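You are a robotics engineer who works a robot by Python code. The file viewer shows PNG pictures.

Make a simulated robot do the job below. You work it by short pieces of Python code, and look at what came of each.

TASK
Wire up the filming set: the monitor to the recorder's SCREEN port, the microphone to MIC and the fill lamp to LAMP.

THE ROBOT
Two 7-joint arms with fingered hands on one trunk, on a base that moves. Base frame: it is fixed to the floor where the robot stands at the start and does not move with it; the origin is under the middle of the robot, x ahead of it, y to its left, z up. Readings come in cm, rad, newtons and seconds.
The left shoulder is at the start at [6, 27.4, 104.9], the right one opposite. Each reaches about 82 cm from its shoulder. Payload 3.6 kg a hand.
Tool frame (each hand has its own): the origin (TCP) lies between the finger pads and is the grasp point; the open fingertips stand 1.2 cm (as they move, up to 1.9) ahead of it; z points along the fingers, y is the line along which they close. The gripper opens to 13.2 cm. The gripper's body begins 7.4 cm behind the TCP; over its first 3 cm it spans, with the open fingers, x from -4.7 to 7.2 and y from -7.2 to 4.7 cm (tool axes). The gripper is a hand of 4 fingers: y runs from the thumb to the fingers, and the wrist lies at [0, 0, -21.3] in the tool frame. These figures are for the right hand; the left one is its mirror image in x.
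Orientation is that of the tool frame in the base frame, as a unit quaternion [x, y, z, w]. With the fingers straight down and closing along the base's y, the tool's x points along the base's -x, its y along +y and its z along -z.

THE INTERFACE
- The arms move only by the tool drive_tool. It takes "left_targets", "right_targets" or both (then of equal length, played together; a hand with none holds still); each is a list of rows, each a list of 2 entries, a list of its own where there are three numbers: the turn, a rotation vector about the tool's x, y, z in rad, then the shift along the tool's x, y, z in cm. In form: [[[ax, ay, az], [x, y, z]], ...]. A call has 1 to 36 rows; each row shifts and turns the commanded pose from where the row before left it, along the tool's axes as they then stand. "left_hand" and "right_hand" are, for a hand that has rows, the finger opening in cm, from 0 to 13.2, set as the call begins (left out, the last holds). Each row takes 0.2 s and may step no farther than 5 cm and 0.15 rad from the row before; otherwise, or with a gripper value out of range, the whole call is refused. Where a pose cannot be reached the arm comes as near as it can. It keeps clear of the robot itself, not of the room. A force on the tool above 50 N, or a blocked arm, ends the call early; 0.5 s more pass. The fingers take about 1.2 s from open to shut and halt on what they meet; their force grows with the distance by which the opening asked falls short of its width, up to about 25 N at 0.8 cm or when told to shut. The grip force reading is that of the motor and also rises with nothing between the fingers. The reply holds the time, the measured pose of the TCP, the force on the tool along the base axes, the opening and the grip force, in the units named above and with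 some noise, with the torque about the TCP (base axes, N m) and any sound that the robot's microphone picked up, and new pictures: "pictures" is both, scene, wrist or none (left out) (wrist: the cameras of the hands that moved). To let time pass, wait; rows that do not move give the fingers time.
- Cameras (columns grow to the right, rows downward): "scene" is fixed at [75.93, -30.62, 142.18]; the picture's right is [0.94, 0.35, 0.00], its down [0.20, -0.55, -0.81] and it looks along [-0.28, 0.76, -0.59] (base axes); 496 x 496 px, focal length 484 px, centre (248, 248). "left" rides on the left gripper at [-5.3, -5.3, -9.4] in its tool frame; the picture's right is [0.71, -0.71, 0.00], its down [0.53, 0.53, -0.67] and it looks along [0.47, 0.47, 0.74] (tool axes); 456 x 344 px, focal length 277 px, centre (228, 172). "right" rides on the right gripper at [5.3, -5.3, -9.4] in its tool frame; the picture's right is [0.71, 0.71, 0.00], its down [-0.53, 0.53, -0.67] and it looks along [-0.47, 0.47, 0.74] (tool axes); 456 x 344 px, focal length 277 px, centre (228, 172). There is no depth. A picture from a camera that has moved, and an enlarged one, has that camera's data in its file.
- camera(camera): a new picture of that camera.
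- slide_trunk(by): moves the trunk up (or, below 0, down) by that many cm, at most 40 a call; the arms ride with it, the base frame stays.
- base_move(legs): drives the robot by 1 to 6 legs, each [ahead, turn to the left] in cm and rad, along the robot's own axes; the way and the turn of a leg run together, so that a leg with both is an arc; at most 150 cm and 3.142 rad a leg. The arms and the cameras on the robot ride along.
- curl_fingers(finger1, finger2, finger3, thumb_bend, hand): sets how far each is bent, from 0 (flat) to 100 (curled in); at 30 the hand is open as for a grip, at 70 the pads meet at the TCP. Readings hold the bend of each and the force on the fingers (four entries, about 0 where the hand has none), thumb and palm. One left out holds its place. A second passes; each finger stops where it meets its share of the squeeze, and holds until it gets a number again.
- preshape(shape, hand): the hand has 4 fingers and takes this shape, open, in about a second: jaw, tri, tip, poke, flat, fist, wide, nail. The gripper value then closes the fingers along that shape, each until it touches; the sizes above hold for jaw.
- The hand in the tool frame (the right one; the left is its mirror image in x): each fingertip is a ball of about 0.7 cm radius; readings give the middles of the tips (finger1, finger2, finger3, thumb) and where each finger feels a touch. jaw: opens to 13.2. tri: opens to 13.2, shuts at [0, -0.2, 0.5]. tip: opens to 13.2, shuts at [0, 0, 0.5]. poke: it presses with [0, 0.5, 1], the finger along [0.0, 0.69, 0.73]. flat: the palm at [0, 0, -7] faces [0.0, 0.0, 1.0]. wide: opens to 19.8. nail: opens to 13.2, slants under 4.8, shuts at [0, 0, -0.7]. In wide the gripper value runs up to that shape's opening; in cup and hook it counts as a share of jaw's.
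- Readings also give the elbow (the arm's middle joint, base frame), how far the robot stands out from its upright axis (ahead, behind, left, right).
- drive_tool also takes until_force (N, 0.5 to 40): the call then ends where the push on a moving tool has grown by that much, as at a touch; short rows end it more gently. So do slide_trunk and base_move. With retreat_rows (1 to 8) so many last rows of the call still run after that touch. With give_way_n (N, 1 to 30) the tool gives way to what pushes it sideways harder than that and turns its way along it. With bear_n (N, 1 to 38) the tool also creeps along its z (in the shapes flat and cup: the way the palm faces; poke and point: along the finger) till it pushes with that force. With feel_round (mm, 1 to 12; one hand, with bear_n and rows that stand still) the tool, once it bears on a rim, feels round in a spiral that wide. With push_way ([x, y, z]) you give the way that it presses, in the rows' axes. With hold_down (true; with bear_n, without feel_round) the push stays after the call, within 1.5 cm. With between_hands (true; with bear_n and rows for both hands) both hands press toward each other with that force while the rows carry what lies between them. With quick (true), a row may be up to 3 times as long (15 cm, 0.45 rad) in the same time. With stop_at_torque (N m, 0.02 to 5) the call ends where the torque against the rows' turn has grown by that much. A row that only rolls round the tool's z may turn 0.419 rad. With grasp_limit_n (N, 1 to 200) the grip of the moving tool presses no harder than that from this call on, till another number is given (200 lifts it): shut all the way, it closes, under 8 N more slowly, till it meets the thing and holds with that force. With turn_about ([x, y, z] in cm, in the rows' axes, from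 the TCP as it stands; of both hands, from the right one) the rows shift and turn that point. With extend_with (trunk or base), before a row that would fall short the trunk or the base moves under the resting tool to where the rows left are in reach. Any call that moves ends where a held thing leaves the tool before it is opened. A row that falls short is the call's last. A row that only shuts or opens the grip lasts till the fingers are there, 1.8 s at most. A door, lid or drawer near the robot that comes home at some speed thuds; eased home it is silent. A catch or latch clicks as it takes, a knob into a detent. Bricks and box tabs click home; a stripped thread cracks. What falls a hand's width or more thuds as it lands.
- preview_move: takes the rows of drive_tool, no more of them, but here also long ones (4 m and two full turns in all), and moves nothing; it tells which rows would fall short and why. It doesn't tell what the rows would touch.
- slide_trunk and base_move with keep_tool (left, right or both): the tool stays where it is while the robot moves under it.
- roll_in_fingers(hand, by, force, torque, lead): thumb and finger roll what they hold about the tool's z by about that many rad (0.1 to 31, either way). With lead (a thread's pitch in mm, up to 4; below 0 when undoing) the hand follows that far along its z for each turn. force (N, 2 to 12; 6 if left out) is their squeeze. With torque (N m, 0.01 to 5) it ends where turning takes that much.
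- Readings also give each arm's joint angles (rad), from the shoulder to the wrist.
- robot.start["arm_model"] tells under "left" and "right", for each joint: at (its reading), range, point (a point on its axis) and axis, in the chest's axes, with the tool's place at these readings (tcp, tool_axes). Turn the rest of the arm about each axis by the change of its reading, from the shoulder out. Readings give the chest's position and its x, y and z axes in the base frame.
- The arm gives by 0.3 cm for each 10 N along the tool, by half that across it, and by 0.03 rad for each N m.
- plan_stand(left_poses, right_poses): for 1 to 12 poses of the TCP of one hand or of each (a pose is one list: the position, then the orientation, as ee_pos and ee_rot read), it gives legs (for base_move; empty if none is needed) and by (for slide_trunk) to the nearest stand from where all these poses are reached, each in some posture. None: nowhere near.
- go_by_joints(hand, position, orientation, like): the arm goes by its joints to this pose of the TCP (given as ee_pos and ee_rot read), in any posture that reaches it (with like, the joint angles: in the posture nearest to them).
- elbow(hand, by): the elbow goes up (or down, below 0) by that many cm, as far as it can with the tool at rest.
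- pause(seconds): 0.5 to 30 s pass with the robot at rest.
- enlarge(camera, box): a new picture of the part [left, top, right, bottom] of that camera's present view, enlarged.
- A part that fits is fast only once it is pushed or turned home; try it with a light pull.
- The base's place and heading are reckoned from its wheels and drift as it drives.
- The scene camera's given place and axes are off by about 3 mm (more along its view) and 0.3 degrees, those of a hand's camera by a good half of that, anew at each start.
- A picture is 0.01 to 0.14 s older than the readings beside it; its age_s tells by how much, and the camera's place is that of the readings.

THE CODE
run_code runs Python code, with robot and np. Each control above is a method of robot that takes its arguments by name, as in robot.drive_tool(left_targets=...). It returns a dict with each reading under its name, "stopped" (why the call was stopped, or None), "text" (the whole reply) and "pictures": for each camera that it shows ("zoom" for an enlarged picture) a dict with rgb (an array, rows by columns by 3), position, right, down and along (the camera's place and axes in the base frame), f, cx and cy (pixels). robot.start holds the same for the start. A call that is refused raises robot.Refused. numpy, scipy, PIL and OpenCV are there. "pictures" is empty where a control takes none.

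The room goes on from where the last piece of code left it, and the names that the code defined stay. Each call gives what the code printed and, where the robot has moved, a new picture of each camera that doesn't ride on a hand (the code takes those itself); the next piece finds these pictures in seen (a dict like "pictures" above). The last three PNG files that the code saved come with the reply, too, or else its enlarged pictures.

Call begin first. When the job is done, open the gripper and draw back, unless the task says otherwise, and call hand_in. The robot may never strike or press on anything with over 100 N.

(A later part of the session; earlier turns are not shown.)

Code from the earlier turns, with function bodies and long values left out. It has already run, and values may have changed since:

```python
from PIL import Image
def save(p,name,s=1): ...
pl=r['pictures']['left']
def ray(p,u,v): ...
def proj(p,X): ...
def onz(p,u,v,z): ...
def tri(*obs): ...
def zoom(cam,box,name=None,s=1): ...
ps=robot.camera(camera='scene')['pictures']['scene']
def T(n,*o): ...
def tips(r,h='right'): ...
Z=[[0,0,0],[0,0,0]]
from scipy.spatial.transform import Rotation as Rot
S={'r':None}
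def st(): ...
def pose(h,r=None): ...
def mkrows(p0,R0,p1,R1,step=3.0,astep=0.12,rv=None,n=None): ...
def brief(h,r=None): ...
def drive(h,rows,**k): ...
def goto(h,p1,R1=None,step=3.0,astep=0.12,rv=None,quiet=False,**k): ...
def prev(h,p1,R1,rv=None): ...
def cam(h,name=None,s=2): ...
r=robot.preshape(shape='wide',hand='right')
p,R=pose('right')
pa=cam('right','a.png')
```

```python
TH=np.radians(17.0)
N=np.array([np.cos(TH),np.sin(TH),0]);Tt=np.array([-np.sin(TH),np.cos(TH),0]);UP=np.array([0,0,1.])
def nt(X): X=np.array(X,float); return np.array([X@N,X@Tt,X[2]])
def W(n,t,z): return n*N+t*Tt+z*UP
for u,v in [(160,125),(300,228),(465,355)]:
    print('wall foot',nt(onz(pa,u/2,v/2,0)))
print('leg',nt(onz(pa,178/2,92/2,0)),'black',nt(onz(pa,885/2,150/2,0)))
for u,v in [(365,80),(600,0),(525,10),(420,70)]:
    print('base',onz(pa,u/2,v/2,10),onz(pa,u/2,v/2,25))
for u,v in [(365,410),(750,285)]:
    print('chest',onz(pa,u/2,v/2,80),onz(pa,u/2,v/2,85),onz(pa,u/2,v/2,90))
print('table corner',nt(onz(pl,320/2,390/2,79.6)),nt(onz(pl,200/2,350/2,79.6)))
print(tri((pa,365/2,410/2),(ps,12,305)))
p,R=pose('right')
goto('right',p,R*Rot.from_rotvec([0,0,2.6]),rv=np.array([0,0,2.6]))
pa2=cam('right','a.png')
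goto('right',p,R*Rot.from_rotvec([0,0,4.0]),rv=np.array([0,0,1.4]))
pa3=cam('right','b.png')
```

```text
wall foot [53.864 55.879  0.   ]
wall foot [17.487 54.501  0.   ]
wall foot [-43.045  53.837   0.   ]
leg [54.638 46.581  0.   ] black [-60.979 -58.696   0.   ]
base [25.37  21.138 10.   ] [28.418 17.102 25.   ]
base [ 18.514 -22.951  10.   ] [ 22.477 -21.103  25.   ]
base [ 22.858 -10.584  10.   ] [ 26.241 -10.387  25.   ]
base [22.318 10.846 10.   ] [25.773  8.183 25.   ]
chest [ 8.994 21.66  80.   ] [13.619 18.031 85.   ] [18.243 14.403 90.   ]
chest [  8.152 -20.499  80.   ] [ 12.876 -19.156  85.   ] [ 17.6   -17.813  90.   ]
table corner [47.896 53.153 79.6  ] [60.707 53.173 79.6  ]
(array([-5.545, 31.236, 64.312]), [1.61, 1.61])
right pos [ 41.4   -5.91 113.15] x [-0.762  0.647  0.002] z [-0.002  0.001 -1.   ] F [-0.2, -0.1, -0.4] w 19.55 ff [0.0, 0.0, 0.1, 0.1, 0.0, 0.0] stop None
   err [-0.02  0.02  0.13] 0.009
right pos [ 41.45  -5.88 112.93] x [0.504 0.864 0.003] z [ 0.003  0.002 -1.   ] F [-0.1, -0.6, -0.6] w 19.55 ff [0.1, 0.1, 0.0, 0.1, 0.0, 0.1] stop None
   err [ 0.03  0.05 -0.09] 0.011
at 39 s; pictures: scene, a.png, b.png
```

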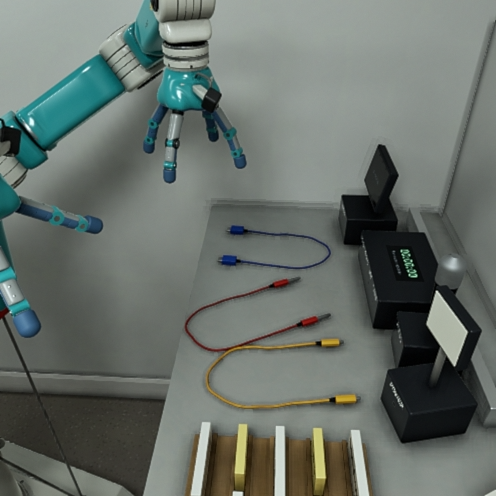

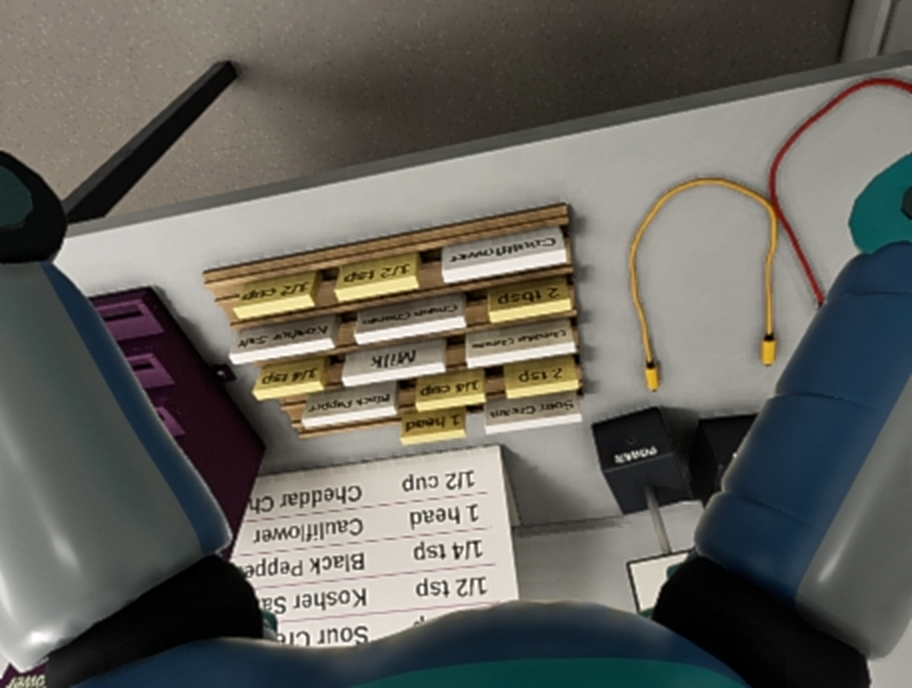

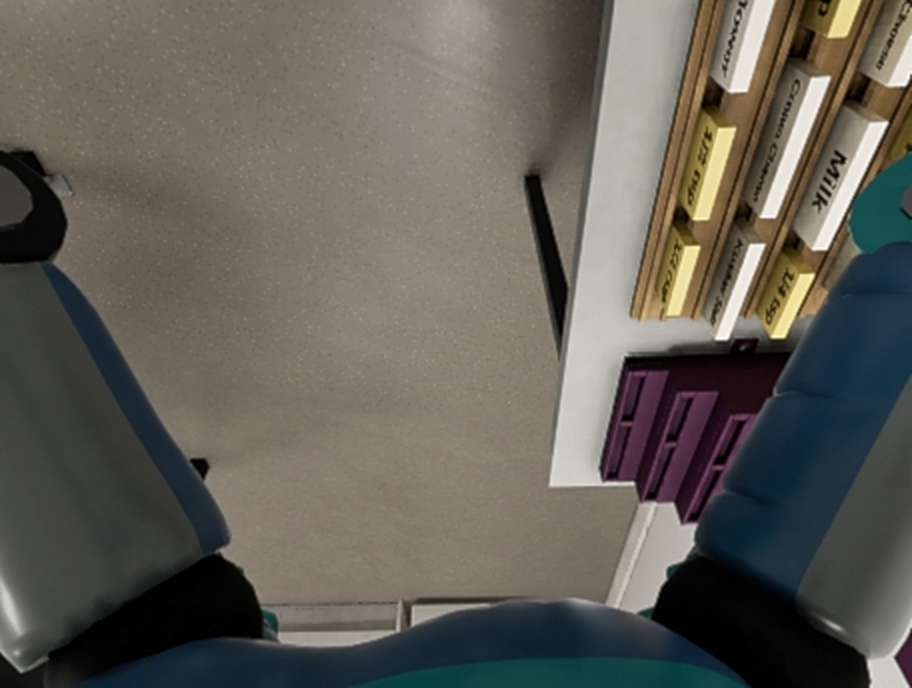

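```python
p,R=pose('right')
goto('right',p+[-6,-10,0],R*Rot.from_rotvec([0,0,-2.1]),rv=np.array([0,0,-2.1]))
r=robot.slide_trunk(by=14); S['r']=r; print(r['chest position'],r['chest axes'])
r=robot.base_move(legs=[[23,0],[0,0.295]]); S['r']=r; print(r['text'])
for h in ['left','right']: print(nt(r[h+'_ee_pos']),nt(r[h+'_elbow']))
```

```text
right pos [ 35.34 -15.88 112.88] x [-1.    -0.002  0.004] z [-0.004 -0.    -1.   ] F [-0.4, -1.1, 0.3] w 19.55 ff [0.1, 0.0, 0.1, 0.1, 0.1, 0.0] stop None
   err [-0.11 -0.   -0.05] 0.008
[0.63, 0.01, 116.11] [[0.9997, 0.0, -0.0254], [0.0, 1.0, 0.0], [0.0254, 0.0, 0.9997]]
t: 48.6
left_ee_pos: [58.91, 38.99, 126.09]
left_ee_rot: [-0.147, 0.989, 0.0, -0.001]
left_contact_force: [0.4, -0.6, 0.0]
left_ft_torque: [0.03, 0.01, 0.03]
left_grip_width: 13.18
left_grasp_force: 0.0
left_shape: jaw
left_bend: [30.0, 30.0, 30.0, 30.0]
left_finger forces: [0.0, 0.1, 0.0, 0.0, 0.1, 0.0]
left_fingertips: [[-7.3, -0.01, 0.52], [0.03, 7.37, 0.52], [7.19, -0.02, 0.49], [-0.07, -7.27, 0.46]]
left_joint angles: [1.974, 1.119, -1.237, 1.365, -1.14, 2.016, -0.778]
left_elbow: [35.12, 49.09, 134.44]
right_ee_pos: [61.99, -6.41, 127.0]
right_ee_rot: [-0.147, 0.989, -0.001, -0.001]
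right_contact_force: [0.4, 0.1, 0.2]
right_ft_torque: [0.02, -0.01, -0.01]
right_grip_width: 19.55
right_grasp_force: 0.1
right_shape: wide
right_bend: [0.0, 0.0, 0.0, 2.0]
right_finger forces: [0.0, 0.0, 0.1, 0.1, 0.2, 0.1]
right_fingertips: [[10.35, 0.07, -1.76], [0.03, 10.41, -1.71], [-10.43, 0.01, -1.83], [0.03, -10.52, -1.84]]
right_joint angles: [1.972, 0.962, -0.972, 1.689, 2.176, -2.012, -0.187]
right_elbow: [62.16, -31.64, 134.49]
trunk travel left (down, up): [-43.9, 23.7]
robot x, y, heading: [23.2, -1.36, 0.298]
stands out: [53.8, 25.6, 51.1, 47.5]
chest position: [24.07, -1.09, 116.15]
chest axes: [[0.9565, 0.2908, -0.0247], [-0.2909, 0.9568, -0.0001], [0.0236, 0.0072, 0.9997]]
[ 67.735  20.063 126.09 ] [ 47.938  36.677 134.44 ]
[ 57.407 -24.254 127.   ] [ 50.193 -48.431 134.49 ]
at 49 s; pictures: scene
```

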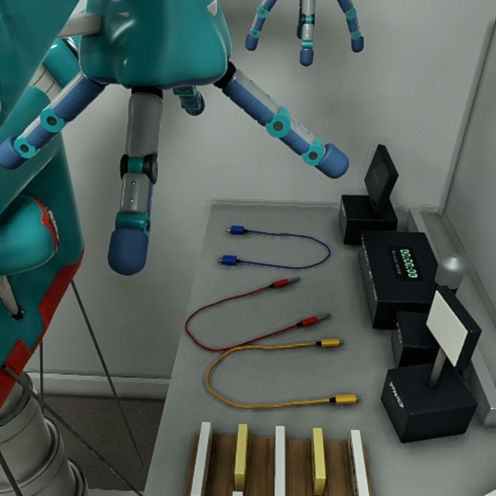

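```python
def dirv(psi): a=np.radians(psi); return np.array([np.cos(a),np.sin(a),0])
def Rt(h,psi,tilt,roll=0):
    d=dirv(psi);th=np.radians(tilt)
    f=d*np.cos(th)+UP*np.sin(th); z=d*np.sin(th)-UP*np.cos(th)
    x=f if h=='left' else -f
    R=Rot.from_matrix(np.array([x,np.cross(z,x),z]).T)
    return Rot.from_rotvec(d*np.radians(roll))*R
def info(h):
    r=S['r']; print(h,'nt',nt(r[h+'_ee_pos']).round(2),'elbow',nt(r[h+'_elbow']).round(1),'q',r[h+'_joint angles'])
robot.preshape(shape='wide',hand='left')
goto('right',W(52,-36,112),Rt('right',17,0)); info('right')
p,R=pose('left')
goto('left',W(62,24,108),R*Rot.from_rotvec([0,0,-np.pi]),rv=np.array([0,0,-np.pi])); info('left')
L1=cam('left','a.png')
goto('left',W(66,24,96),Rt('left',17,15)); info('left')
L2=cam('left','b.png')
```

```text
right pos [ 60.1  -19.18 111.82] x [-0.956 -0.293  0.   ] z [ 0.  0. -1.] F [0.6, 0.0, 0.5] w 19.55 ff [0.0, 0.0, 0.1, 0.0, 0.0, 0.0] stop None
   err [-0.15  0.04 -0.18] 0.0
right nt [ 51.87 -35.91 111.82] elbow [ 39.6 -61.8 130.1] q [1.77, 1.531, -1.194, 2.32, 2.115, -1.635, -0.363]
left pos [ 51.95  41.11 108.38] x [ 0.957  0.291 -0.002] z [-0.002 -0.    -1.   ] F [-0.7, 0.1, -0.5] w 19.61 ff [0.0, 0.0, 0.0, 0.0, 0.1, 0.0] stop None
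   err [-0.32  0.03  0.38] 0.002
left nt [ 61.7   24.12 108.38] elbow [ 40.6  43.5 133.7] q [2.096, 1.445, -1.89, 2.004, -1.124, 1.396, 2.395]
left pos [56.55 42.39 95.87] x [0.922 0.285 0.261] z [ 0.249  0.076 -0.965] F [0.0, -0.3, 0.1] w 19.61 ff [0.0, 0.0, 0.1, 0.1, 0.0, 0.1] stop None
   err [ 0.45  0.14 -0.13] 0.004
left nt [66.47 24.   95.87] elbow [ 43.8  43.2 129.8] q [1.894, 1.368, -2.046, 2.115, -1.648, 0.93, 2.676]
at 59 s; pictures: scene, a.png, b.png
```

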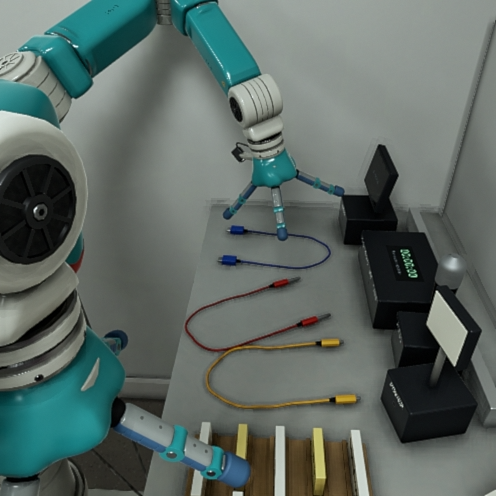

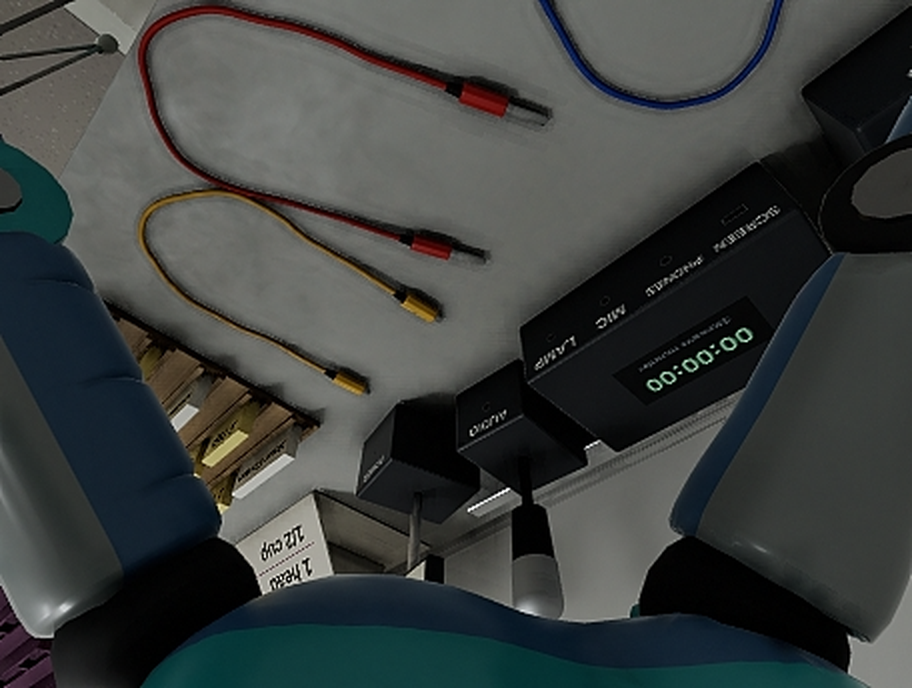

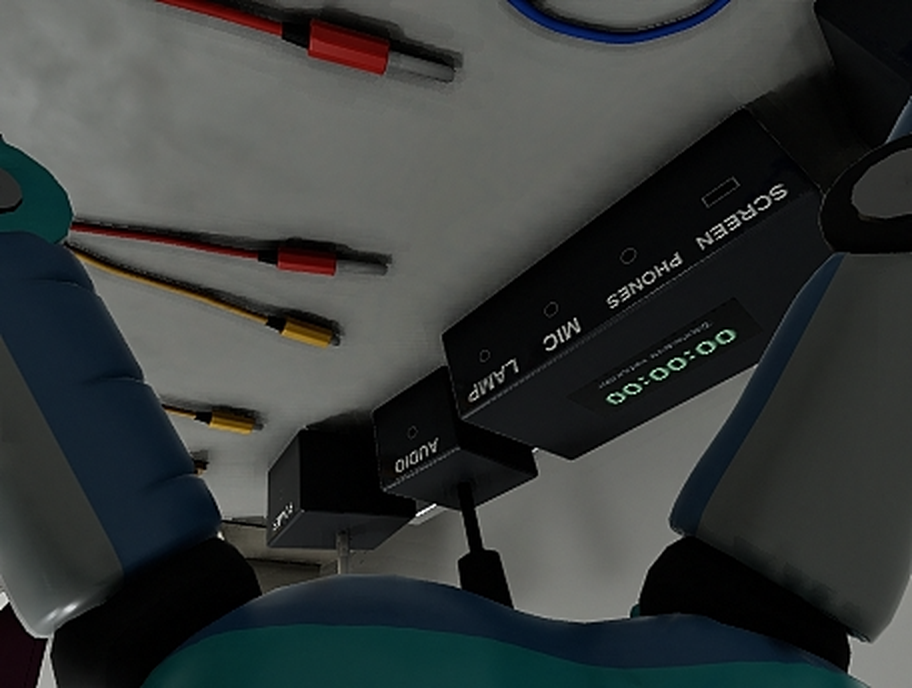

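```python
import cv2
SZ={'scene':(496,496),'left':(456,344),'right':(456,344)}
def look(c,X,half=2.5,base=None):
    base=base or cam(c)
    u,v=proj(base,X); d=(np.array(X)-base['position'])@base['along']
    w,hh=SZ[c]
    hv=half*base['f']/d; hu=hv*w/hh
    hu=min(hu,w/2);hv=min(hv,hh/2)
    u=np.clip(u,hu,w-hu);v=np.clip(v,hv,hh-hv)
    return zoom(c,[int(round(u-hu)),int(round(v-hv)),int(round(u+hu)),int(round(v+hv))])
def gam(p,g=0.6): return (255*(p['rgb']/255.)**g).astype(np.uint8)
def sheet(ps_,name,cols=2,g=0.6,marks=None,s=1):
    ims=[]
    for i,p in enumerate(ps_):
        im=gam(p,g).copy()
        if s!=1: im=cv2.resize(im,None,fx=s,fy=s,interpolation=cv2.INTER_CUBIC)
        if marks and marks[i] is not None:
            for X in np.atleast_2d(marks[i]):
                u,v=proj(p,X)*s-0.5; cv2.circle(im,(int(round(u*16)),int(round(v*16))),20,(0,255,0),-1,cv2.LINE_AA,4)
        ims.append(im)
    h=max(i.shape[0] for i in ims);w=max(i.shape[1] for i in ims)
    rows=(len(ims)+cols-1)//cols
    out=np.zeros((rows*h,cols*w,3),np.uint8)
    for i,im in enumerate(ims): out[(i//cols)*h:(i//cols)*h+im.shape[0],(i%cols)*w:(i%cols)*w+im.shape[1]]=im
    Image.fromarray(out).save(name)
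PORT={'SCREEN':np.array([70.058,52.665,83.676]),'PHONES':np.array([71.546,47.649,83.755]),'MIC':np.array([73.015,42.621,83.74]),'LAMP':np.array([74.547,37.684,83.785]),'AUDIO':np.array([79.632,29.428,83.846]),'POWER':np.array([80.642,16.671,83.901]),'MON':np.array([63.9,63.8,83.7])}
PL={'yA':np.array([74.009,17.879,80.361]),'yB':np.array([69.227,28.585,80.246]),'rA':np.array([64.494,32.408,80.414]),'rB':np.array([56.635,40.732,80.346]),'bA':np.array([44.07,44.35,80]),'bB':np.array([41.425,55.979,80])}
OBS={}
names=['SCREEN','PHONES','MIC','LAMP','AUDIO','POWER']
V2={k:look('left',PORT[k],2.5,L2) for k in names}
sheet([V2[k] for k in names],'a.png',marks=[PORT[k] for k in names])
P2={k:look('left',PL[k],3.5,L2) for k in ['yA','yB','rA','rB']}
sheet(list(P2.values()),'b.png',marks=[PL[k] for k in P2])
print(V2['MIC']['rgb'].shape,V2['MIC']['f'])
```

```text
(344, 456, 3) 2167.5
at 59 s; pictures: a.png, b.png
```

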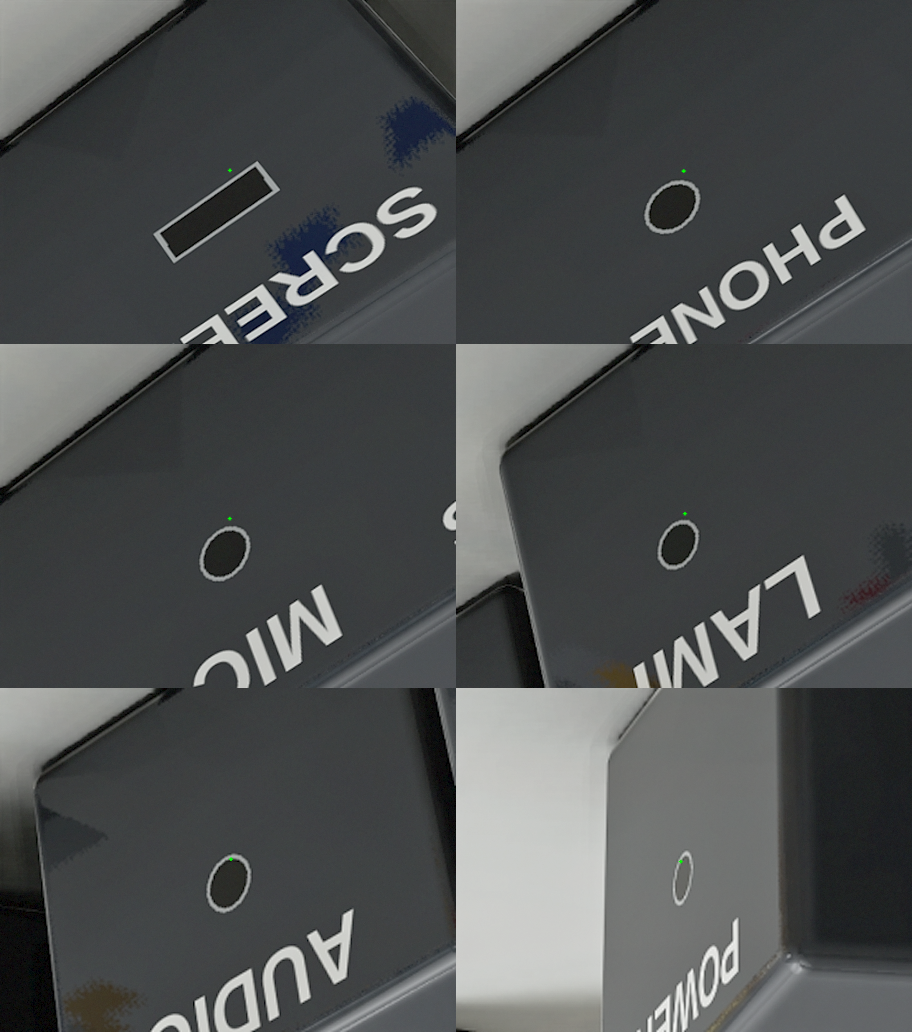

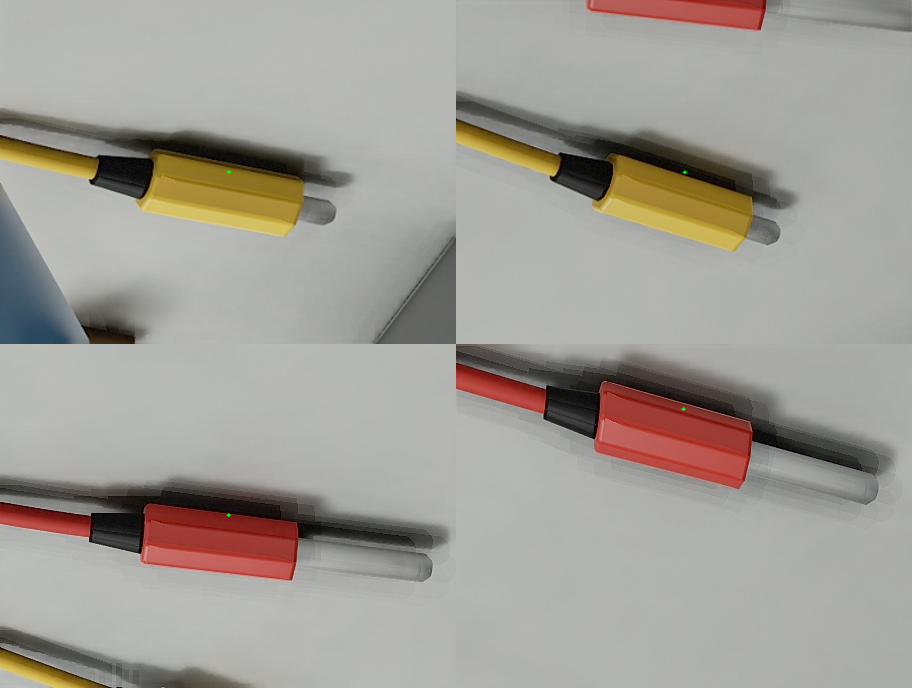

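```python
def ring(p,X,maxd=1.0):
    g=cv2.cvtColor(p['rgb'].astype(np.uint8),cv2.COLOR_RGB2GRAY).astype(np.float32)
    sc=p['f']/((np.array(X)-p['position'])@p['along'])
    k=int(sc*0.25)|1
    g=cv2.GaussianBlur(g,(0,0),0.7)
    th=g-cv2.morphologyEx(g,cv2.MORPH_OPEN,cv2.getStructuringElement(cv2.MORPH_ELLIPSE,(k,k)))
    uv=proj(p,X); best=None
    for thr in [45,30,20,12]:
        m=(th>thr).astype(np.uint8)
        cs,hi=cv2.findContours(m,cv2.RETR_CCOMP,cv2.CHAIN_APPROX_NONE)
        for c,h_ in zip(cs,hi[0] if hi is not None else []):
            if h_[3]<0: continue
            M=cv2.moments(c); A=M['m00']/sc**2
            if A<0.05 or A>1.5: continue
            cc=np.array([M['m10']/M['m00'],M['m01']/M['m00']])+0.5
            d=np.linalg.norm(cc-uv)/sc
            if d<maxd and (best is None or d<best[0]): best=(d,cc,A,c)
        if best: break
    return best
VIEWS=[]
def survey(h,names):
    b=cam(h); p,R=pose(h,st()); out=[]
    for k in names:
        u,v=proj(b,PORT[k])
        if not(10<u<446 and 10<v<334): continue
        z=look(h,PORT[k],2.5,b); f=ring(z,PORT[k])
        if f: VIEWS.append((h,k,z,f[1],p,R)); out.append((k,round(f[0],2),round(f[2],2)))
    print(out); return b
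survey('left',names)
r=robot.elbow(hand='left',by=-12); S['r']=r; info('left')
goto('left',W(64,8,96),Rt('left',20,10)); info('left')
La=survey('left',names); save(La,'a.png',2)
P3={k:look('left',PL[k],3.5,La) for k in ['yA','yB']}
goto('left',W(62,2,100),Rt('left',45,10)); info('left')
Lb=survey('left',names); save(Lb,'b.png',2)
P4={k:look('left',PL[k],3.5,Lb) for k in ['yA','yB','rA']}
```

```text
[('SCREEN', np.float64(0.64), np.float64(0.79)), ('PHONES', np.float64(0.55), np.float64(0.37)), ('MIC', np.float64(0.5), np.float64(0.34)), ('LAMP', np.float64(0.45), np.float64(0.24)), ('AUDIO', np.float64(0.32), np.float64(0.31)), ('POWER', np.float64(0.21), np.float64(0.11))]
left nt [66.46 24.01 95.87] elbow [ 42.6  46.5 118.3] q [1.114, 1.361, -1.056, 2.115, -1.787, 1.372, 2.606]
left pos [58.71 26.1  96.01] x [0.926 0.335 0.175] z [ 0.163  0.063 -0.985] F [-1.1, -0.3, 0.0] w 19.61 ff [0.1, 0.0, 0.0, 0.1, 0.1, 0.1] stop None
   err [-0.15 -0.26  0.01] 0.004
left nt [63.78  7.79 96.01] elbow [ 53.5  34.9 111.2] q [1.157, 0.798, -0.946, 2.066, -1.878, 1.778, 3.011]
[('LAMP', np.float64(0.38), np.float64(0.32)), ('AUDIO', np.float64(0.24), np.float64(0.38)), ('POWER', np.float64(0.13), np.float64(0.19))]
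left pos [58.75 25.27 96.57] x [0.904 0.391 0.173] z [ 0.159  0.07  -0.985] F [0.3, 0.2, 0.0] w 19.61 ff [0.1, 0.1, 0.0, 0.1, 0.0, 0.0] stop None
   err [ 0.04  5.23 -3.43] 0.377
left nt [63.57  6.99 96.57] elbow [ 52.9  31.7 105.9] q [1.026, 0.641, -0.747, 2.053, -1.998, 2.002, 3.011]
[('LAMP', np.float64(0.4), np.float64(0.31)), ('AUDIO', np.float64(0.25), np.float64(0.37)), ('POWER', np.float64(0.15), np.float64(0.19))]
at 65 s; pictures: scene, a.png, b.png
```

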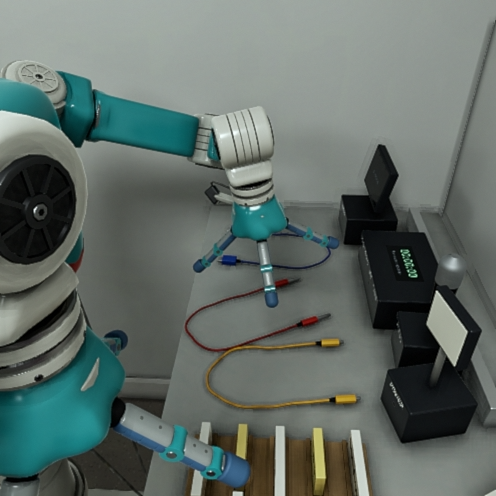

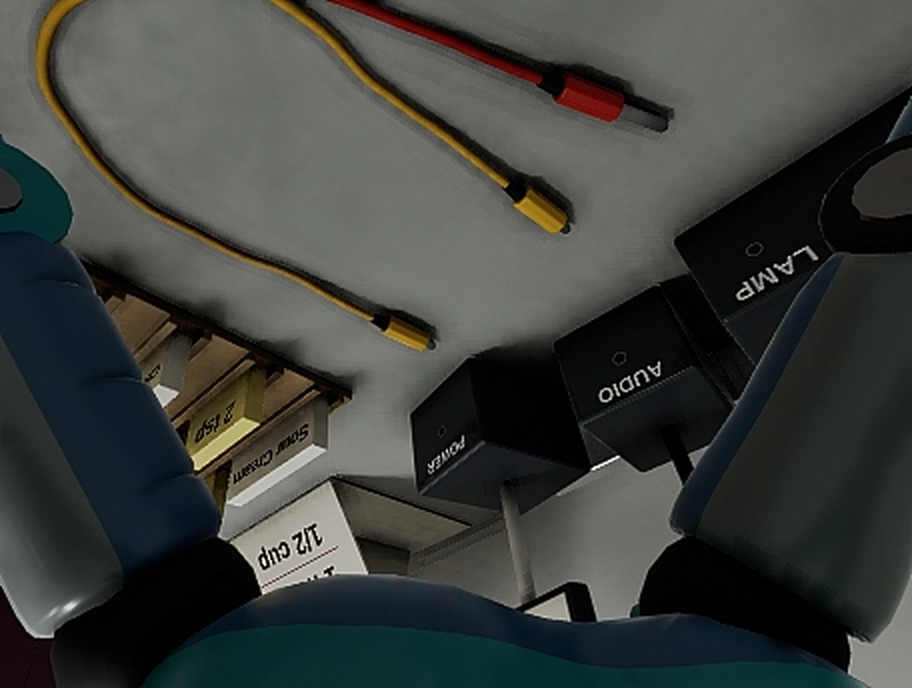

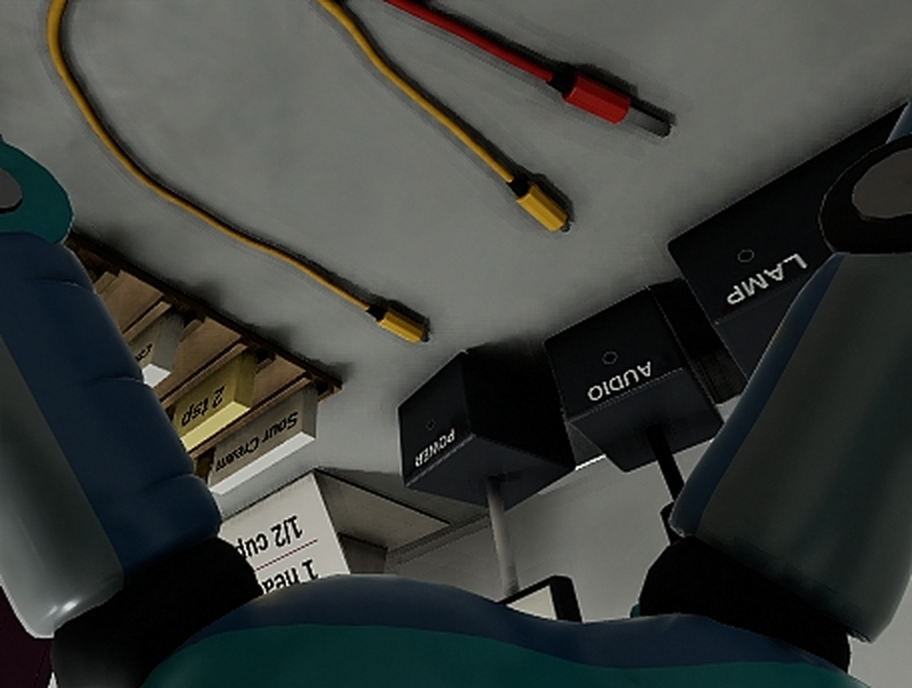

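```python
from scipy.optimize import least_squares
AM=robot.start['arm_model']
def fk(h,q,r=None):
    r=r or S['r']; m=AM[h]; R=np.eye(3); t=np.zeros(3); pts=[]
    for i in range(7):
        a=np.array(m['axis'][i]);a=a/np.linalg.norm(a); c=np.array(m['point'][i]); pts.append(R@c+t)
        Ri=Rot.from_rotvec(a*(q[i]-m['at'][i])).as_matrix()
        t=R@(c-Ri@c)+t; R=R@Ri
    C=np.array(r['chest axes']).T; cp=np.array(r['chest position'])
    return C@(R@np.array(m['tcp'])+t)+cp, Rot.from_matrix(C@R@np.array(m['tool_axes']).T), [C@x+cp for x in pts]
def ik(h,p,R,q0,ez=None):
    lo,hi=np.array(AM[h]['range']).T
    def f(q):
        pp,RR,pts=fk(h,q)
        return np.r_[pp-p,(RR.inv()*R).as_rotvec()*30,0.03*(q-q0),[0.05*(pts[3][2]-ez)] if ez else []]
    s=least_squares(f,np.clip(q0,lo+1e-3,hi-1e-3),bounds=(lo,hi))
    return s.x,np.linalg.norm(s.fun[:6]),nt(fk(h,s.x)[2][3])
q=np.array(S['r']['left_joint angles']); print(fk('left',q)[0],S['r']['left_ee_pos'],nt(fk('left',q)[2][3]))
qf=np.array([1.5,1.0,-1.4,2.0,1.34,-1.3,-0.4])
for nme,p,psi in [('POWER',W(80,-8,83.8),30),('AUDIO',W(83,4.9,83.8),14),('MIC',W(80.5,19.4,83.8),17),('MON',W(78,42.7,83.8),18),('yA',PL['yA'],21),('yB',PL['yB'],19),('rA',PL['rA'],38),('rB',PL['rB'],43),('bA',PL['bA'],197),('bB',PL['bB'],195)]:
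    for ez in [112,125]:
        q,e,el=ik('left',p,Rt('left',psi,22),qf if psi<100 else qf+[0,0,0,0,0,0,3],ez); print(nme,q.round(2),round(e,2),el.round(0))
```

```text
[58.745 25.416 96.84 ] [58.76, 25.24, 96.57] [ 53.017  32.16  105.994]
POWER [ 1.46  0.14 -1.54  0.94  1.18 -1.2  -0.13] 0.0 [ 57.  13. 112.]
POWER [ 1.92 -0.1  -2.57  0.92  2.4  -0.64 -0.28] 0.02 [ 54.   4. 121.]
AUDIO [ 1.34  0.54 -1.47  1.22  1.15 -1.06 -0.53] 0.0 [ 57.  26. 112.]
AUDIO [ 1.89  0.25 -2.57  1.21  2.26 -0.37 -0.67] 0.0 [ 57.  14. 124.]
MIC [ 1.17  0.91 -1.36  1.49  1.11 -1.04 -0.61] 0.0 [ 52.  38. 112.]
MIC [ 1.77  0.74 -2.36  1.48  1.58 -0.44 -0.41] 0.0 [ 56.  29. 125.]
MON [ 0.87  1.24 -1.07  1.32  1.38 -0.91 -1.25] 0.0 [ 43.  46. 112.]
MON [ 1.69  1.09 -2.57  1.31  2.52 -0.3  -1.66] 0.0 [ 50.  40. 124.]
yA [ 1.42  0.32 -1.66  1.29  1.1  -1.1  -0.05] 0.0 [ 57.  19. 112.]
yA [ 1.95 -0.02 -2.57  1.27  2.03 -0.39 -0.04] 0.01 [ 55.   6. 123.]
yB [ 1.3   0.68 -1.61  1.62  0.97 -1.08 -0.11] 0.0 [ 55.  31. 112.]
yB [ 1.86  0.39 -2.44  1.6   1.26 -0.44  0.33] 0.0 [ 57.  18. 125.]
rA [ 1.26  0.78 -1.59  1.78  0.92 -1.24  0.25] 0.0 [ 54.  34. 112.]
rA [ 1.82  0.53 -2.37  1.76  1.15 -0.66  0.66] 0.0 [ 57.  23. 125.]
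rB [ 1.07  1.1  -1.49  2.03  0.81 -1.25  0.25] 0.0 [ 47.  43. 112.]
rB [ 1.75  0.86 -2.4   2.01  0.85 -0.76  0.77] 0.0 [ 54.  33. 125.]
bA [ 0.9   1.24 -1.3   1.81  1.6  -1.44  2.29] 0.0 [ 43.  46. 112.]
bA [ 1.72  1.03 -2.49  1.79  2.16 -0.8   2.07] 0.0 [ 51.  38. 125.]
bB [ 0.72  1.34 -1.09  1.57  1.58 -1.51  1.89] 0.0 [ 39.  48. 112.]
bB [ 1.66  1.17 -2.57  1.56  2.25 -0.89  1.66] 0.0 [ 48.  42. 124.]
at 65 s; pictures: none, as the robot has not moved
```

```python
goto('left',W(60,14,116),Rt('left',10,10)); info('left')
robot.preshape(shape='jaw',hand='left')
p1=W(62,14,116);R1=Rt('left',17,22)
q,e,el=ik('left',p1,R1,qf,130); print(q,e,el)
r=robot.go_by_joints(hand='left',position=p1.tolist(),orientation=R1.as_quat().tolist(),like=q.tolist()); S['r']=r; brief('left'); info('left')
robot.preshape(shape='wide',hand='left')
```

```text
left pos [ 53.11  30.93 116.18] x [0.969 0.173 0.176] z [ 0.173  0.031 -0.984] F [0.8, -0.1, 0.4] w 19.61 ff [0.0, 0.0, 0.0, 0.0, 0.0, 0.0] stop None
   err [-0.18 -0.    0.18] 0.003
left nt [ 59.83  14.05 116.18] elbow [ 48.   41.  127.7] q [1.637, 1.204, -0.906, 2.087, -1.25, 1.792, 2.765]
[ 1.751  1.268 -1.068  2.19   1.731 -1.638 -0.231] 3.1748238513320654e-05 [ 46.238  41.283 130.005]
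left pos [ 55.25  31.5  115.99] x [0.885 0.272 0.378] z [ 0.36   0.114 -0.926] F [-0.2, -0.2, 0.0] w 13.15 ff [0.0, 0.0, 0.1, 0.0, 0.0, 0.0] stop None
left nt [ 62.05  13.97 115.99] elbow [ 46.5  41.  129.6] q [1.728, 1.258, -1.035, 2.19, 1.723, -1.662, -0.227]
at 74 s; pictures: scene
```

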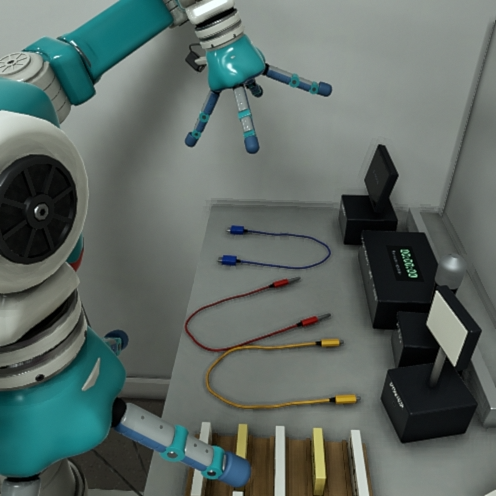

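```python
names=['SCREEN','PHONES','MIC','LAMP','AUDIO','POWER','MON']
PV=[]
def plugviews(b,ks):
    for k in ks:
        u,v=proj(b,PL[k])
        if 25<u<430 and 12<v<300: PV.append((k,look('left',PL[k],3.5,b),pose('left')))
for i,(pp,psi,tl) in enumerate([(W(68,-6,98),55,10),(W(68,4,94),60,15),(W(69,17,93),55,15),(W(66,33,96),60,10)]):
    goto('left',pp,Rt('left',psi,tl)); info('left')
    b=survey('left',names); plugviews(b,PL)
    globals()['B%d'%i]=b
sheet([B0,B1,B2,B3],'a.png',g=0.7)
```

```text
left pos [67.03 14.1  98.13] x [0.565 0.807 0.172] z [ 0.1    0.14  -0.985] F [-0.6, 0.1, 0.1] w 19.55 ff [0.0, 0.1, 0.1, 0.0, 0.0, 0.0] stop None
   err [ 0.25 -0.04  0.13] 0.003
left nt [68.22 -6.11 98.13] elbow [ 57.9  19.5 120.9] q [1.646, 0.426, -1.347, 1.518, 1.508, -1.59, 0.51]
[('LAMP', np.float64(0.61), np.float64(0.26)), ('AUDIO', np.float64(0.53), np.float64(0.34)), ('POWER', np.float64(0.43), np.float64(0.24))]
left pos [63.39 23.76 93.56] x [0.484 0.837 0.255] z [ 0.12   0.225 -0.967] F [0.1, 0.3, -0.5] w 19.54 ff [0.0, 0.0, 0.1, 0.0, 0.1, 0.0] stop None
   err [-0.47  0.05 -0.44] 0.01
left nt [67.57  4.19 93.56] elbow [ 56.9  27.9 118.8] q [1.524, 0.667, -1.424, 1.798, 1.37, -1.564, 0.63]
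[('PHONES', np.float64(0.51), np.float64(0.35)), ('MIC', np.float64(0.5), np.float64(0.35)), ('LAMP', np.float64(0.46), np.float64(0.28)), ('AUDIO', np.float64(0.37), np.float64(0.38)), ('POWER', np.float64(0.27), np.float64(0.26))]
left pos [61.1  36.39 93.42] x [0.548 0.794 0.262] z [ 0.159  0.209 -0.965] F [0.7, -0.3, -0.4] w 19.55 ff [0.1, 0.0, 0.0, 0.1, 0.0, 0.0] stop None
   err [ 0.09 -0.04  0.42] 0.013
left nt [69.07 16.94 93.42] elbow [ 51.5  38.8 120.5] q [1.431, 1.042, -1.431, 1.946, 1.319, -1.433, 0.335]
[('SCREEN', np.float64(0.71), np.float64(0.71)), ('PHONES', np.float64(0.66), np.float64(0.36)), ('MIC', np.float64(0.63), np.float64(0.36)), ('LAMP', np.float64(0.58), np.float64(0.28)), ('AUDIO', np.float64(0.46), np.float64(0.39))]
left pos [53.68 51.05 95.92] x [0.495 0.852 0.17 ] z [ 0.082  0.149 -0.985] F [0.2, 1.3, -0.5] w 19.57 ff [0.0, 0.0, 0.0, 0.0, 0.0, 0.1] stop None
   err [ 0.21  0.2  -0.08] 0.005
left nt [66.26 33.12 95.92] elbow [ 40.6  47.  123.3] q [1.349, 1.494, -1.4, 1.95, 1.513, -1.337, -0.054]
[('SCREEN', np.float64(0.51), np.float64(0.71)), ('PHONES', np.float64(0.42), np.float64(0.36)), ('MIC', np.float64(0.39), np.float64(0.36)), ('MON', np.float64(0.46), np.float64(0.66))]
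at 83 s; pictures: scene, a.png
```

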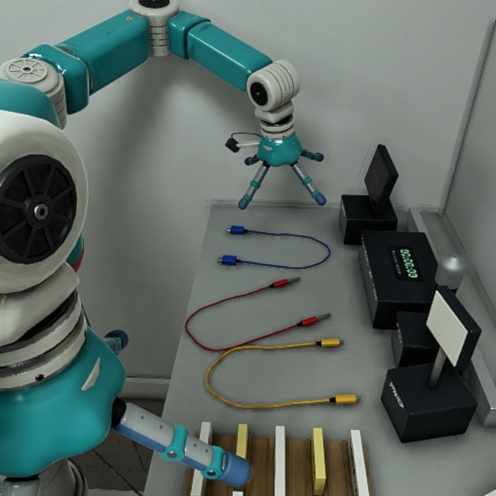

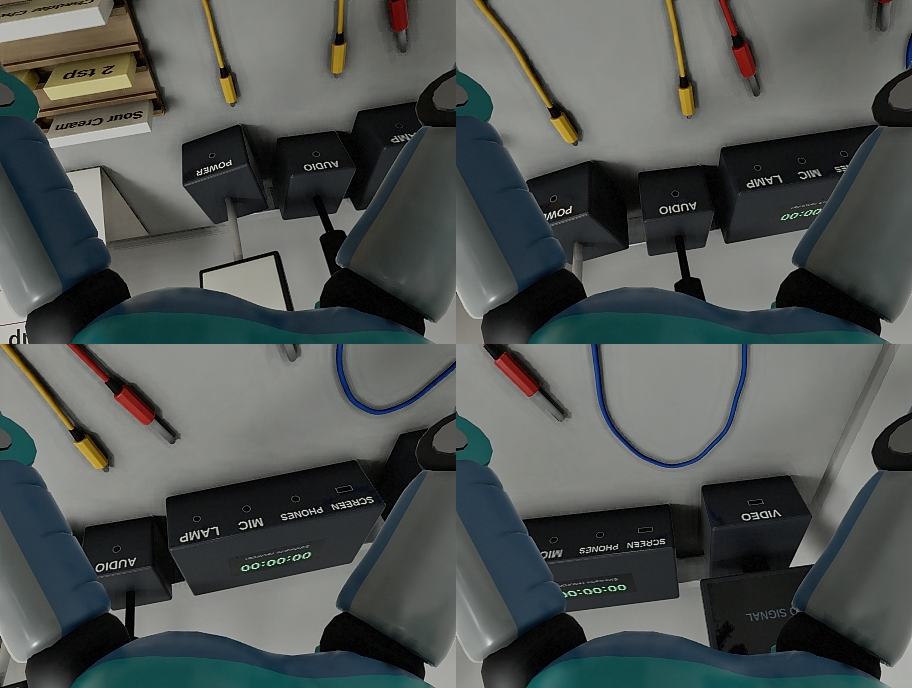

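```python
r=robot.elbow(hand='left',by=7); S['r']=r; info('left')
st(); goto('left',W(68,24,94),Rt('left',85,10)); info('left')
b=survey('left',names); B4=b
def corr(p,x):
    A=np.array([p['right'],p['down'],p['along']]).T
    U,_,Vt=np.linalg.svd(A);A=U@Vt
    q=dict(p); q['position']=np.array(p['position'])+A@x[:3]; B=A@Rot.from_rotvec(x[3:6]).as_matrix()
    q['right'],q['down'],q['along']=B.T; return q
def BA():
    ks=[k for k in names if sum(v[1]==k for v in VIEWS)>=2]
    def f(x):
        res=[x[:3]/0.2*0.03,x[3:6]/0.003*0.03]
        for h,k,z,uv,p,R in VIEWS:
            if k not in ks: continue
            X=x[6+3*ks.index(k):9+3*ks.index(k)]; q=corr(z,x[:6])
            res.append((proj(q,X)-uv)/q['f']*((X-q['position'])@q['along']))
        return np.concatenate(res)
    s=least_squares(f,np.r_[np.zeros(6),np.concatenate([PORT[k] for k in ks])])
    print('cam',s.x[:6],'rms',np.sqrt(np.mean(s.fun[6:]**2)),np.abs(s.fun[6:]).max())
    out={k:s.x[6+3*i:9+3*i] for i,k in enumerate(ks)}
    for k in out: print(k,out[k],nt(out[k]))
    return s.x[:6],out
CX,PP=BA()
save(B4,'a.png',2)
```

```text
left nt [66.35 32.93 95.77] elbow [ 41.9  43.9 130.5] q [1.941, 1.429, -2.164, 1.941, 1.658, -1.047, -0.054]
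left pos [57.87 42.84 94.13] x [0.091 0.98  0.179] z [ 0.018  0.178 -0.984] F [0.8, 0.2, 0.0] w 19.57 ff [0.0, 0.0, 0.0, 0.1, 0.1, 0.0] stop None
   err [-0.14  0.01  0.13] 0.008
left nt [67.87 24.05 94.13] elbow [ 48.8  37.9 130.8] q [1.918, 1.127, -2.117, 1.89, 1.707, -1.07, 0.607]
[('SCREEN', np.float64(0.5), np.float64(0.67)), ('PHONES', np.float64(0.46), np.float64(0.36)), ('MIC', np.float64(0.45), np.float64(0.38)), ('MON', np.float64(0.4), np.float64(0.54))]
cam [ 0.018 -0.294  0.251  0.001  0.    -0.001] rms 0.06379022577300271 0.1145972453030344
SCREEN [70.471 52.417 83.452] [82.717 29.523 83.452]
PHONES [71.844 47.408 83.565] [82.565 24.332 83.565]
MIC [73.349 42.46  83.559] [82.558 19.159 83.559]
LAMP [74.854 37.521 83.586] [82.553 13.996 83.586]
AUDIO [79.953 29.33  83.552] [85.035  4.673 83.552]
POWER [81.027 16.59  83.447] [82.337 -7.824 83.447]
MON [64.126 63.594 83.497] [79.917 42.067 83.497]
at 87 s; pictures: scene, a.png
```

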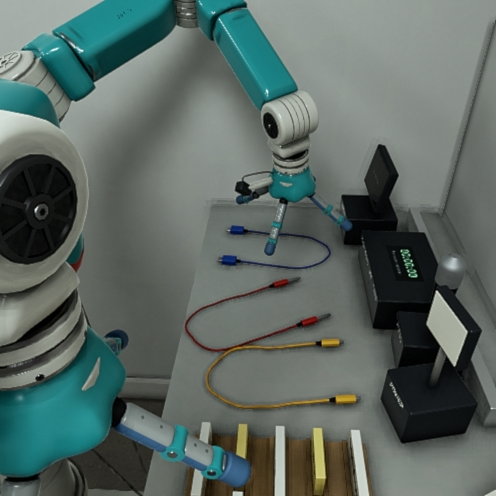

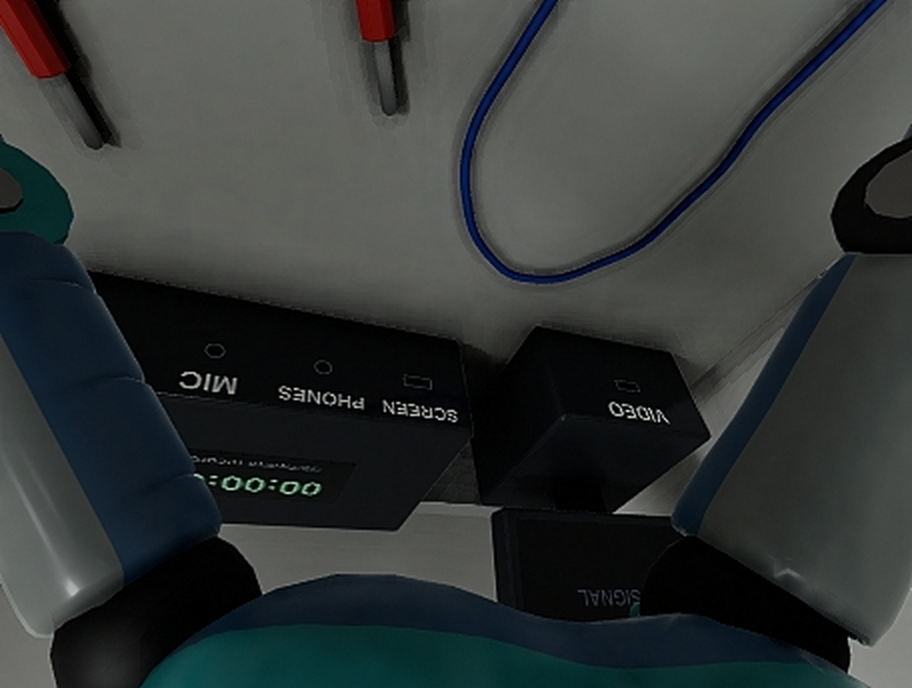

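```python
PORT.update(PP)
for k,p in P2.items(): PV.append((k,p,None))
for k,p in P3.items(): PV.append((k,p,None))
def cmask(p,col):
    im=cv2.GaussianBlur(p['rgb'].astype(np.float32),(0,0),0.8)+1; r,g,b=im[...,0],im[...,1],im[...,2]
    if col=='y': return (b<0.6*r)&(g>0.5*r)&(r>35)
    if col=='r': return (g<0.6*r)&(b<0.6*r)&(g<0.5*r+0)&(r>25)
    if col=='b': return (r<0.4*b)&(g<0.55*b)&(b>30)
DIM={'y':[3.2,1.2,1.2],'r':[3.0,1.4,1.4],'b':[2.7,2.2,1.0]}
def bodypts(col,dim):
    L,w,hh=dim
    if col=='b': cs=[(sy*w/2,sz*hh/2) for sy,sz in [(1,1),(-1,1),(-1,-1),(1,-1)]]
    else: cs=[(w/2/np.cos(np.pi/8)*np.cos(a),w/2/np.cos(np.pi/8)*np.sin(a)) for a in np.pi/8+np.arange(8)*np.pi/4]
    return np.array([[x,y,z] for x in (L/2,-L/2) for y,z in cs])
def prot(yaw,pitch,roll): return Rot.from_euler('ZYX',[yaw,-pitch,roll],degrees=True)
def projN(p,X):
    M=np.linalg.inv(np.array([p['right'],p['down'],p['along']]).T); a=(np.atleast_2d(X)-p['position'])@M.T
    return np.c_[p['cx']+p['f']*a[:,0]/a[:,2],p['cy']+p['f']*a[:,1]/a[:,2]]
def sdist(poly,pts):
    hull=cv2.convexHull(poly.astype(np.float32),returnPoints=False)[:,0]; P=poly[hull]; E=np.roll(P,-1,0)-P
    Nn=np.c_[E[:,1],-E[:,0]]; Nn/=np.linalg.norm(Nn,axis=1)[:,None]+1e-9
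    if ((P.mean(0)-P)*Nn).sum(1).mean()>0: Nn=-Nn
    return ((pts[:,None,:]-P[None])*Nn[None]).sum(2).max(1)
def contour(p,col,X):
    m=cmask(p,col).astype(np.uint8); sc=p['f']/((X-p['position'])@p['along'])
    m=cv2.morphologyEx(m,cv2.MORPH_CLOSE,np.ones((3,3),np.uint8))
    n,lab,stt,cen=cv2.connectedComponentsWithStats(m); uv=proj(p,X)
    c=[i for i in range(1,n) if stt[i,4]>0.6*sc*sc]
    if not c: return None
    i=min(c,key=lambda i:np.linalg.norm(cen[i]-uv))
    cs,_=cv2.findContours((lab==i).astype(np.uint8),cv2.RETR_EXTERNAL,cv2.CHAIN_APPROX_NONE)
    pts=max(cs,key=len)[:,0].astype(float)+0.5
    H,Wd=m.shape; pts=pts[(pts[:,0]>2)&(pts[:,1]>2)&(pts[:,0]<Wd-2)&(pts[:,1]<H-2)]
    return pts[::3],sc
def fitplug(col,views,x0,free=(0,1,2,3),fitdim=False,prior=None):
    x0=np.array(x0,float); cs=[contour(p,col,x0[:3]) for p in views]; free=list(free)
    def un(v):
        x=x0.copy(); x[free]=v[:len(free)]; d=list(DIM[col])
        if fitdim: d=[v[-3],v[-2],v[-1]]
        return x,d
    def f(v):
        x,d=un(v); P=prot(*x[3:6]).apply(bodypts(col,d))+x[:3]; res=[]
        for p,c in zip(views,cs):
            if c is None: continue
            res.append((sdist(projN(p,P),c[0])+0.5)/c[1])
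        if fitdim: res.append([(v[-1]-DIM[col][2])*1e-2])
        return np.concatenate(res)
    v0=np.r_[x0[free],DIM[col] if fitdim else []]
    s=least_squares(f,v0,loss='soft_l1',f_scale=0.1,diff_step=None,x_scale=np.r_[np.array([1,1,1,20,20,20])[free],[1,1,1] if fitdim else []])
    s=least_squares(f,s.x,loss='cauchy',f_scale=0.04,x_scale=np.r_[np.array([1,1,1,20,20,20])[free],[1,1,1] if fitdim else []])
    x,d=un(s.x); return x,np.array(d),np.median(np.abs(s.fun))
PIN={'y':(0.95,0.275),'r':(3.0,0.32),'b':(0.9,0.7)}
def draw(p,col,x,dim=None,g=0.6,extra=None):
    dim=DIM[col] if dim is None else dim
    im=gam(p,g).copy(); R=prot(*x[3:6]); B=bodypts(col,dim); n=len(B)//2
    def ln(a,b,c=(0,255,0)):
        A=(projN(p,R.apply([a,b])+x[:3])-0.5)*16; cv2.line(im,tuple(int(v) for v in A[0]),tuple(int(v) for v in A[1]),c,1,cv2.LINE_AA,4)
    P=(projN(p,R.apply(B)+x[:3])-0.5)*16
    cv2.polylines(im,[cv2.convexHull(P.astype(np.int32))],True,(0,255,0),1,cv2.LINE_AA,4)
    L=dim[0]/2; e=L+PIN[col][0]; rr=PIN[col][1]
    ln([L,0,0],[e,0,0],(255,0,255))
    if col=='b':
        c=[(rr,.22),(-rr,.22),(-rr,-.22),(rr,-.22)]
    else: c=[(rr*np.cos(a),rr*np.sin(a)) for a in np.arange(12)*np.pi/6]
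    for i in range(len(c)): ln([e,*c[i]],[e,*c[i-1]],(255,0,255))
    if extra is not None:
        for X in np.atleast_2d(extra):
            u,v=(proj(p,X)-0.5)*16; cv2.circle(im,(int(u),int(v)),24,(0,255,255),-1,cv2.LINE_AA,4)
    q=dict(p); q['rgb']=im; return q
FIT={};ims=[]
for k,psi in [('yA',21),('yB',19),('rA',38),('rB',43)]:
    vs=[corr(p,CX) for kk,p,_ in PV if kk==k]
    x,d,e=fitplug(k[0],vs,np.r_[PL[k],psi,0,0],fitdim=True); FIT[k]=x; print(k,len(vs),x,d,e)
    ims+=[draw(p,k[0],x,d) for p in vs[:3]]
sheet(ims,'a.png',cols=3,g=1)
```

```text
yA 4 [74.316 17.671 80.152 24.144  0.     0.   ] [2.769 1.284 1.2  ] 0.058742626112259576
yB 5 [69.569 28.236 80.267 23.859  0.     0.   ] [2.806 1.219 1.2  ] 0.06074255538226367
rA 3 [64.757 32.08  80.378 43.124  0.     0.   ] [2.914 1.201 1.4  ] 0.015139989768129311
rB 2 [57.331 40.159 79.127 43.374  0.     0.   ] [3.096 1.257 1.4  ] 0.005330473997404883
at 87 s; pictures: a.png
```

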